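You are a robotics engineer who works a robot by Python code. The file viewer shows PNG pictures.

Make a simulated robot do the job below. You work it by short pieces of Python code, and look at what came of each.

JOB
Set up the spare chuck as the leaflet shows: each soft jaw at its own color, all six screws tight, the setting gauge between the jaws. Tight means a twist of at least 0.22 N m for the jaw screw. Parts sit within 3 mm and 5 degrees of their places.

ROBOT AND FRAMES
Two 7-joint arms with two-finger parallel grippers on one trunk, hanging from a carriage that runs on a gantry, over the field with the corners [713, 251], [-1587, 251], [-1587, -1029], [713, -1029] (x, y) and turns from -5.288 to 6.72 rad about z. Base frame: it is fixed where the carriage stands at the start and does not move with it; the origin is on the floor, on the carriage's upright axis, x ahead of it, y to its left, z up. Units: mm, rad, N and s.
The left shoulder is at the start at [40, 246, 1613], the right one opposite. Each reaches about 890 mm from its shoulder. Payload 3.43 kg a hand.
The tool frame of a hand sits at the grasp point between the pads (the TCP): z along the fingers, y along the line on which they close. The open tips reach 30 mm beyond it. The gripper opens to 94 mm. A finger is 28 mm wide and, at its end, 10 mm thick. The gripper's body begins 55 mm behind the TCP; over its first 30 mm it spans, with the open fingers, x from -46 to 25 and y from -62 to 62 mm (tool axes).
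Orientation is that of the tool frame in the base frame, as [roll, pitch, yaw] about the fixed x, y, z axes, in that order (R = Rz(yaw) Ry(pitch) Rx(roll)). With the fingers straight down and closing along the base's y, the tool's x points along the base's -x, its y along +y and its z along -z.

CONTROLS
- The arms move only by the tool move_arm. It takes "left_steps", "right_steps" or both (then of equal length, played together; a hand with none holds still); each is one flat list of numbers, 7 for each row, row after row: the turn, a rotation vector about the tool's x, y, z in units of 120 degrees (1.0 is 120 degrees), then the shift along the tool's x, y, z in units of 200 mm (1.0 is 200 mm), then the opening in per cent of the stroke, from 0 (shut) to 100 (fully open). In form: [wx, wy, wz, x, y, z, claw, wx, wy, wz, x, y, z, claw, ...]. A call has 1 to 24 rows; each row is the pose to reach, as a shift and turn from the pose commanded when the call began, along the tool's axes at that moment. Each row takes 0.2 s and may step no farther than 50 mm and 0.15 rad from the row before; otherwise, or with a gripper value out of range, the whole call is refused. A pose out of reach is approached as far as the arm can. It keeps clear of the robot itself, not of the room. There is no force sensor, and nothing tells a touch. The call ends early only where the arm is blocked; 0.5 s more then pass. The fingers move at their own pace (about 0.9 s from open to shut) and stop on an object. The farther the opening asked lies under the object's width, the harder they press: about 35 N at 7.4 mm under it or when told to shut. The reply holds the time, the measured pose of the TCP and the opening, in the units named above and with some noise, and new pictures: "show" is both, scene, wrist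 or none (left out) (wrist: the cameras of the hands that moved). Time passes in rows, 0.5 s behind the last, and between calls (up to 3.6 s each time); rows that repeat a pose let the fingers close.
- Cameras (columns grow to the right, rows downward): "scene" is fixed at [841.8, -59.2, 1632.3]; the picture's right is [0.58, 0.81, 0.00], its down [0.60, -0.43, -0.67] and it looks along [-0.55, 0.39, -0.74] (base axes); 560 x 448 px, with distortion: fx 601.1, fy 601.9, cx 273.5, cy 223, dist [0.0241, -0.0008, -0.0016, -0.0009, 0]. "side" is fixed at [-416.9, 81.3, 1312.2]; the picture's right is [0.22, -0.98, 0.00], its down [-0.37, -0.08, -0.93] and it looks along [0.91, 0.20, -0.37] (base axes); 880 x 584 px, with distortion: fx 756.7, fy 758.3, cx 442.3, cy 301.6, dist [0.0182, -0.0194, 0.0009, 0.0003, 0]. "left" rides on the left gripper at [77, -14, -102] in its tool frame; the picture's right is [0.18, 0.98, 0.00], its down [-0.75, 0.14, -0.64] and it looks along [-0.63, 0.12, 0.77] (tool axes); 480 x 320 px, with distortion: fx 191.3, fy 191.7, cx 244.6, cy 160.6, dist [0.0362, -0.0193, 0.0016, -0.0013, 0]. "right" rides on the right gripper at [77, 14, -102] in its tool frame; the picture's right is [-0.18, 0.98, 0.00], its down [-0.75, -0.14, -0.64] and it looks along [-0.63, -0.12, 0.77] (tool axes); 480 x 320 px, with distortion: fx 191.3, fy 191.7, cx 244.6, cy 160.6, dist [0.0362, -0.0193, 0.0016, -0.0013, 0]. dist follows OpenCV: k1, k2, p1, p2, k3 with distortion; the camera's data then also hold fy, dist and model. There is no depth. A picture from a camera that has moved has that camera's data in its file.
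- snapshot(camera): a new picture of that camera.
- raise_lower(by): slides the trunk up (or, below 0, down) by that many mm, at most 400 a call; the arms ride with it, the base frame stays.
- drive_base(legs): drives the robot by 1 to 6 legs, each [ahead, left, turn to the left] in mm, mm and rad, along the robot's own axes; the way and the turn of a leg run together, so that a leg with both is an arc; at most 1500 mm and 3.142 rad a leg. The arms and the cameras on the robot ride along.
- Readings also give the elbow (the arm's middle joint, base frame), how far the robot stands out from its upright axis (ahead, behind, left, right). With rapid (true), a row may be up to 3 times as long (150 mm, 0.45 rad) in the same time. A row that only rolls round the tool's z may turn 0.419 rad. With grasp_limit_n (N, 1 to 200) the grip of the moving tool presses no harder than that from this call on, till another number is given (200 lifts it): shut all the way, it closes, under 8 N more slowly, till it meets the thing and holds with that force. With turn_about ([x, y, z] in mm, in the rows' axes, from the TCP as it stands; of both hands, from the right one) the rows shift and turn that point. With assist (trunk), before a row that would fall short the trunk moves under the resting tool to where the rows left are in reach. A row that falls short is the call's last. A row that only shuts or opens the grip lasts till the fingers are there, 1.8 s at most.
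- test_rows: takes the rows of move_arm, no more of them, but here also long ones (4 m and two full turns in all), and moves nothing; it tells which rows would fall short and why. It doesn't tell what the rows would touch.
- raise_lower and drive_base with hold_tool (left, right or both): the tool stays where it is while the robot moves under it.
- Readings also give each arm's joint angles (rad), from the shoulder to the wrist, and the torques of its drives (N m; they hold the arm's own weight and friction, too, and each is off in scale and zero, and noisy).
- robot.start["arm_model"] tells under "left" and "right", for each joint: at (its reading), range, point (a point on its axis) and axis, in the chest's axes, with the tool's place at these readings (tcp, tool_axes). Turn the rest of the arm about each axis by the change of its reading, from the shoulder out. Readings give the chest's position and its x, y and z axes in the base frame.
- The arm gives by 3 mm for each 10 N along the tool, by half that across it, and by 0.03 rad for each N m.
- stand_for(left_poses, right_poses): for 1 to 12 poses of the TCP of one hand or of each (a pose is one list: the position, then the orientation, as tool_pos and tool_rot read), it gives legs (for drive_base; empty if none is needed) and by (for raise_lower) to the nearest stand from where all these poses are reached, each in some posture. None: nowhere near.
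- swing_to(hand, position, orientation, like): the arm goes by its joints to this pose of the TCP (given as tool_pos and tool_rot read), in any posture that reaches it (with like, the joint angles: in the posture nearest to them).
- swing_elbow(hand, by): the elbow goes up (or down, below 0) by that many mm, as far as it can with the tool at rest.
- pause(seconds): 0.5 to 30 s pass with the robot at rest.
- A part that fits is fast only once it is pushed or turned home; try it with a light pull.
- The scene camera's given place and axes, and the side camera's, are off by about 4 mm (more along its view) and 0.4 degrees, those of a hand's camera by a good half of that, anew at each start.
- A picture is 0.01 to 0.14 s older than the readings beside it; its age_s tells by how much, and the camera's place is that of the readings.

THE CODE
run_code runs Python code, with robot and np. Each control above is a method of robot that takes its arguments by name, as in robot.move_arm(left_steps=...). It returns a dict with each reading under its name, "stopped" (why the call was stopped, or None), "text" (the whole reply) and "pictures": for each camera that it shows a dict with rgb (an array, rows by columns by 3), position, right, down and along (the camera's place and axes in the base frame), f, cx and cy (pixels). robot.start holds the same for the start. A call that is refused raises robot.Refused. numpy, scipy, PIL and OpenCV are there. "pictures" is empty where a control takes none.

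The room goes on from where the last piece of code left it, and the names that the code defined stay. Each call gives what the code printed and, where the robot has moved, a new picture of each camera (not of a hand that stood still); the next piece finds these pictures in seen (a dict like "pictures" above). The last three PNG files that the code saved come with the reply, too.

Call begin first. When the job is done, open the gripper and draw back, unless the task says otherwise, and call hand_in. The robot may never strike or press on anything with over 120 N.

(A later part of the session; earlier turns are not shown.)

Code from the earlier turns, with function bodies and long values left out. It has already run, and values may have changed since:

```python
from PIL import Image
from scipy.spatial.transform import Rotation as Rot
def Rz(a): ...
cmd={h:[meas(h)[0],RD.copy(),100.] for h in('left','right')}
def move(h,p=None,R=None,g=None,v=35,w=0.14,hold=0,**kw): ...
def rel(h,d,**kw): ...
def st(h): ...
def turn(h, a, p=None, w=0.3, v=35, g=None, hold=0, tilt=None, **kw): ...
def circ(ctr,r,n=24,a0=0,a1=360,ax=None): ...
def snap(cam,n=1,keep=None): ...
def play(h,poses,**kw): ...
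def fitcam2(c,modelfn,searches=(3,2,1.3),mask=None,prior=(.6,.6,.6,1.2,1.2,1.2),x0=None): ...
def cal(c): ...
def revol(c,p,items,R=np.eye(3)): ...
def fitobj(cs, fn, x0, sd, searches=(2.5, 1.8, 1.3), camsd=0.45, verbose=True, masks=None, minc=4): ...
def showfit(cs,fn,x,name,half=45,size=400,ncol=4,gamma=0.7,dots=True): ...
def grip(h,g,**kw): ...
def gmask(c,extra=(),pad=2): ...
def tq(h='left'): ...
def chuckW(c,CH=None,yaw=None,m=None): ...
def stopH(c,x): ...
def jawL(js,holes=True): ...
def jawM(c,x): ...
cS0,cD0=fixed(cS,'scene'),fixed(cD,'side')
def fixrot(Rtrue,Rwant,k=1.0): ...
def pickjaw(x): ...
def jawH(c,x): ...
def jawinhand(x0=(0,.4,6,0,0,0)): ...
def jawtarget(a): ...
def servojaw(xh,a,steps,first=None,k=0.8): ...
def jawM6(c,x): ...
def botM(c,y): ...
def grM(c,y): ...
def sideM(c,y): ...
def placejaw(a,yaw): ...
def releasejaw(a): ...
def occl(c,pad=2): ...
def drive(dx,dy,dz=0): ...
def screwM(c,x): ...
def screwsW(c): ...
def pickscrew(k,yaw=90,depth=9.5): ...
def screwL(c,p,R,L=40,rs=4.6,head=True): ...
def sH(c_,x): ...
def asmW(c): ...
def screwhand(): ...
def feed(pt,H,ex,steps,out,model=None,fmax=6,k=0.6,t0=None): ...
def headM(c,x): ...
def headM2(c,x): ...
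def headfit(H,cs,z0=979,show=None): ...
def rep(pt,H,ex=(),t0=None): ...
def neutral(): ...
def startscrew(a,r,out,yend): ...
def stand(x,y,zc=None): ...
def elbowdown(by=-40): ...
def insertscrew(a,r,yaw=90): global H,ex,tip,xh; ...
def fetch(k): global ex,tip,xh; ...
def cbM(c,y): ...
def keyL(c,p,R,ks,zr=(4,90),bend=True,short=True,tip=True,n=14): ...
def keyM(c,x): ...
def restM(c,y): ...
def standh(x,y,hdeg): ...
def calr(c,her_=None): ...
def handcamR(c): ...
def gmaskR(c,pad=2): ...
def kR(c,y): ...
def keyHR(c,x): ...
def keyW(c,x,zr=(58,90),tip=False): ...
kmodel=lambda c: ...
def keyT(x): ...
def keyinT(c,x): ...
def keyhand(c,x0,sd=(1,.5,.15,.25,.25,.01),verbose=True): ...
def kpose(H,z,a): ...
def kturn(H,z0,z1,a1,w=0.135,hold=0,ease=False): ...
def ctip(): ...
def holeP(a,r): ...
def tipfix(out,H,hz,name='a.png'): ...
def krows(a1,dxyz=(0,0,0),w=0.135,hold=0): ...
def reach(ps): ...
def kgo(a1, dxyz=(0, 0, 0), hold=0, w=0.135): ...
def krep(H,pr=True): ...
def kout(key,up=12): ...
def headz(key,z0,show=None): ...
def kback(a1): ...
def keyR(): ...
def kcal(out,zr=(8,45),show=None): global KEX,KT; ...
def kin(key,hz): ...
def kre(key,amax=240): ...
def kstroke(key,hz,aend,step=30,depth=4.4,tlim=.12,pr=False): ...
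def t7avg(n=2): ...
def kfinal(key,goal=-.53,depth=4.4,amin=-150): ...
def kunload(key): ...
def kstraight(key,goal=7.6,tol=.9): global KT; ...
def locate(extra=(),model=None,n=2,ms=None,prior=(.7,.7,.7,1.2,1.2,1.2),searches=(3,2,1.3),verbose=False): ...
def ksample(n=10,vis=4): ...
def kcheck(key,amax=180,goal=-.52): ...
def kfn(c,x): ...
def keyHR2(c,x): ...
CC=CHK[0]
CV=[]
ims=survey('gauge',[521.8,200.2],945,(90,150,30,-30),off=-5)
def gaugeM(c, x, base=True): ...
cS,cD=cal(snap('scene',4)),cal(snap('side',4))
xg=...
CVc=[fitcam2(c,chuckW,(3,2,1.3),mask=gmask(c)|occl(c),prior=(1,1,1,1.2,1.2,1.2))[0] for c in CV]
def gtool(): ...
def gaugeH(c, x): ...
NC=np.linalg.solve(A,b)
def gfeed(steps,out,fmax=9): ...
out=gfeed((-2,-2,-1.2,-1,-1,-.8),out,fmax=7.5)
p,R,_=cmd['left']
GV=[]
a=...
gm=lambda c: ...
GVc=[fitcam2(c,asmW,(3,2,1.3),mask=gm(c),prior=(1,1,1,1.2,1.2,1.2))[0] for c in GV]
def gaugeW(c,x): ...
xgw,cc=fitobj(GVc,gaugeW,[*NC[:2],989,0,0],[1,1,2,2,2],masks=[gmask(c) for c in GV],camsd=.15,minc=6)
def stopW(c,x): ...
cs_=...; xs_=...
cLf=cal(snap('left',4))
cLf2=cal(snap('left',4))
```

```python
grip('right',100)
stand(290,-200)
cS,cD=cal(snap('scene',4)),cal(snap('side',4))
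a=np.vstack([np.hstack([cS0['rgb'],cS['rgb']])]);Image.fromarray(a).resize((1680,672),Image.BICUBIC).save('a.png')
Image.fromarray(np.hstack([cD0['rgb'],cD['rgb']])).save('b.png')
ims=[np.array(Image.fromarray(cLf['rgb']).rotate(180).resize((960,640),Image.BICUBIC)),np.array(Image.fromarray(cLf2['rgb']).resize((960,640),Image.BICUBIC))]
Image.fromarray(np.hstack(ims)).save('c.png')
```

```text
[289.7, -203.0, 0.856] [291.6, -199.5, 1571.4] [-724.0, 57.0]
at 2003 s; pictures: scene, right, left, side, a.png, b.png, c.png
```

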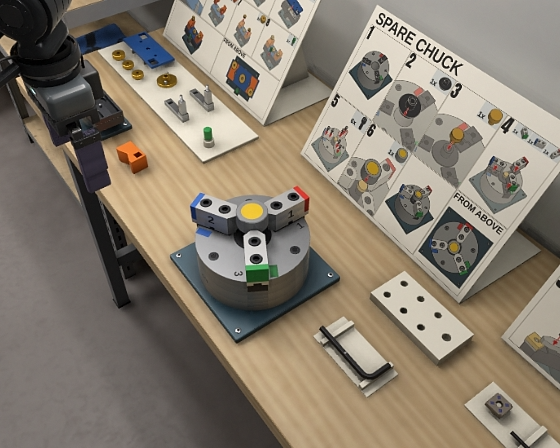

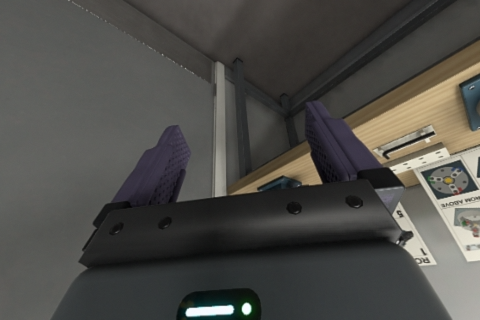

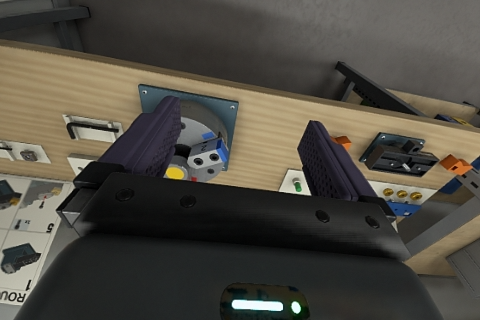

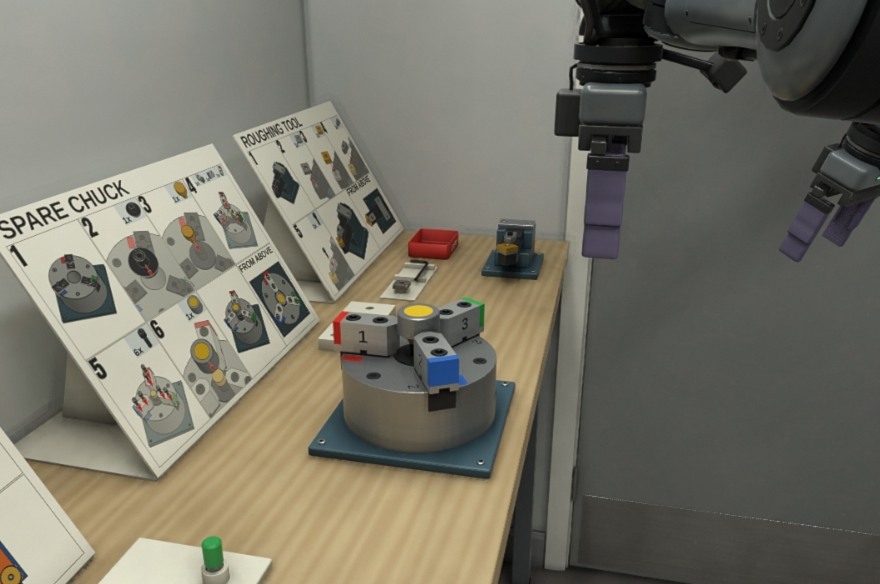

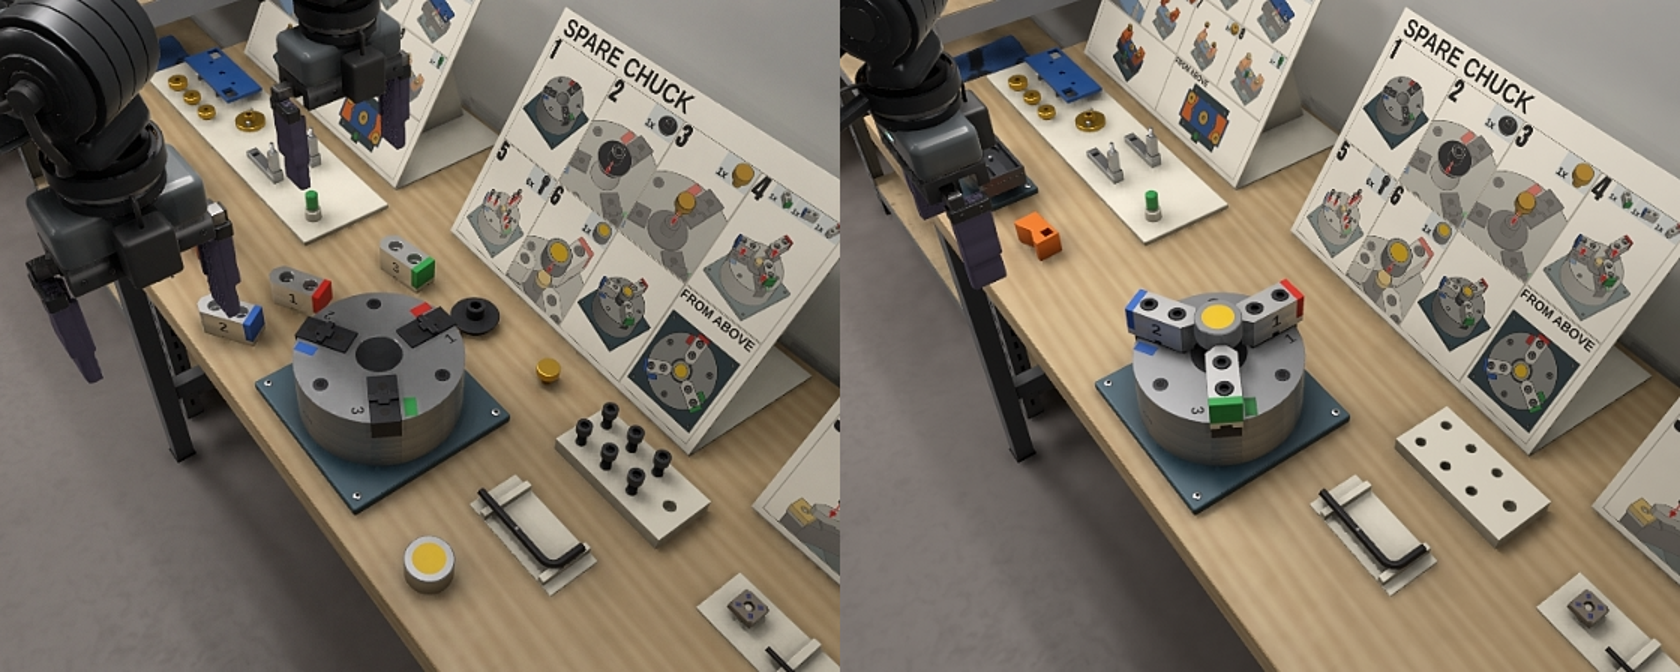

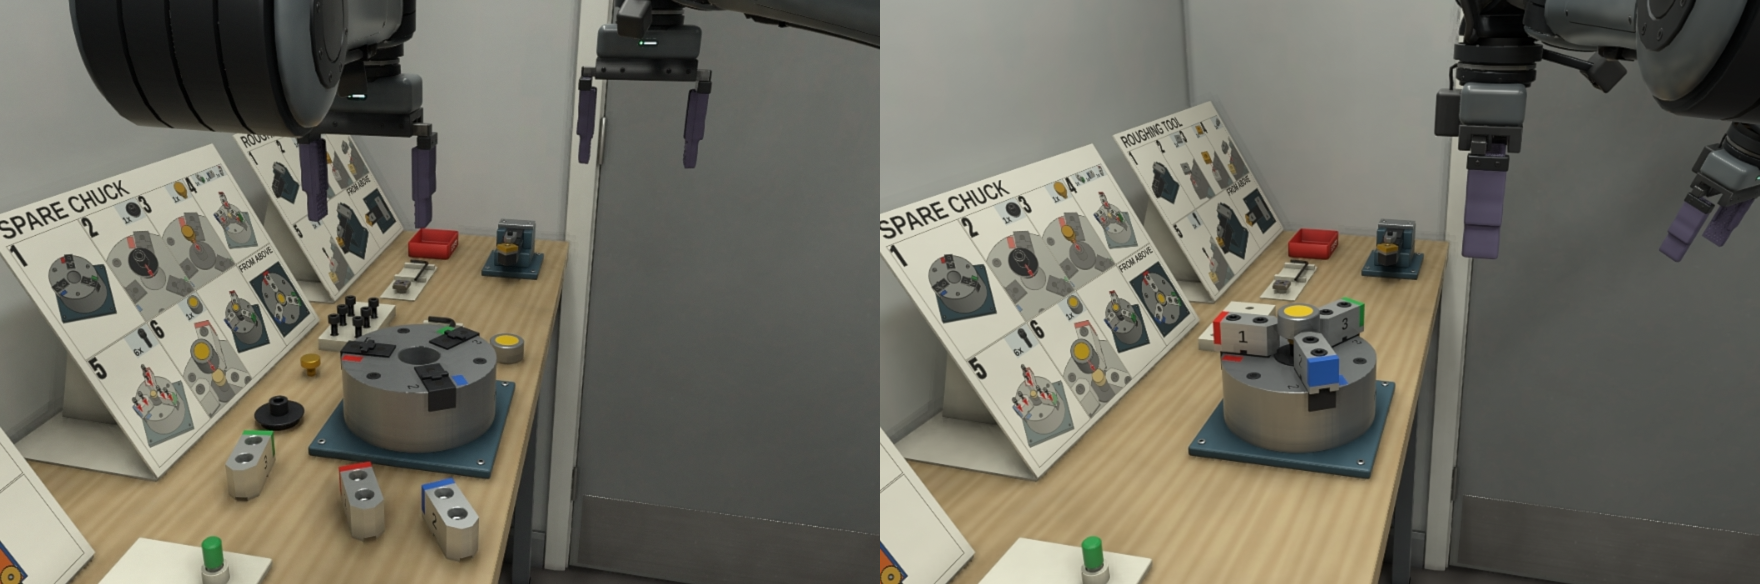

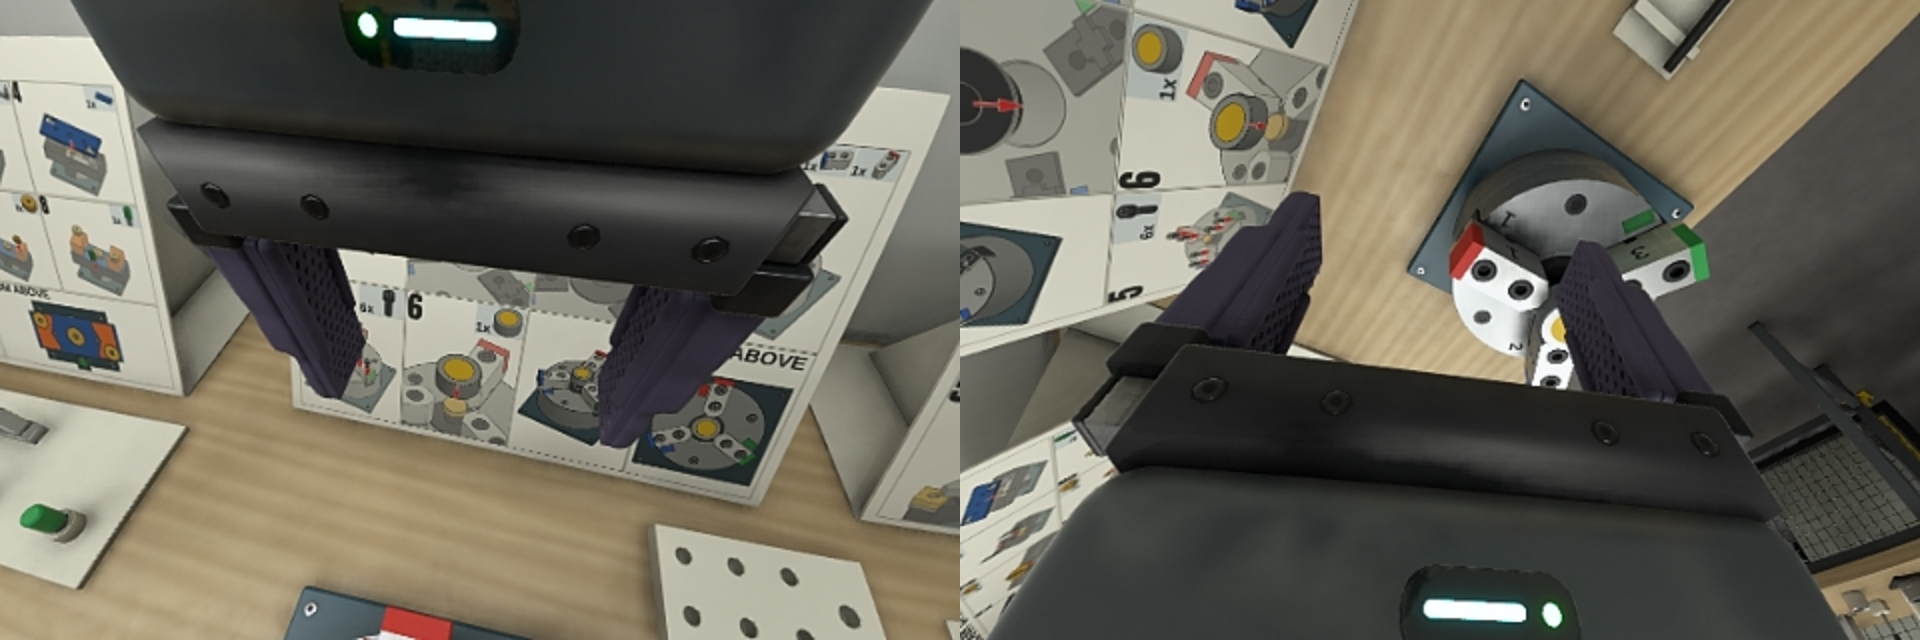

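Request:
hand_in()

```text
Handed in.
```

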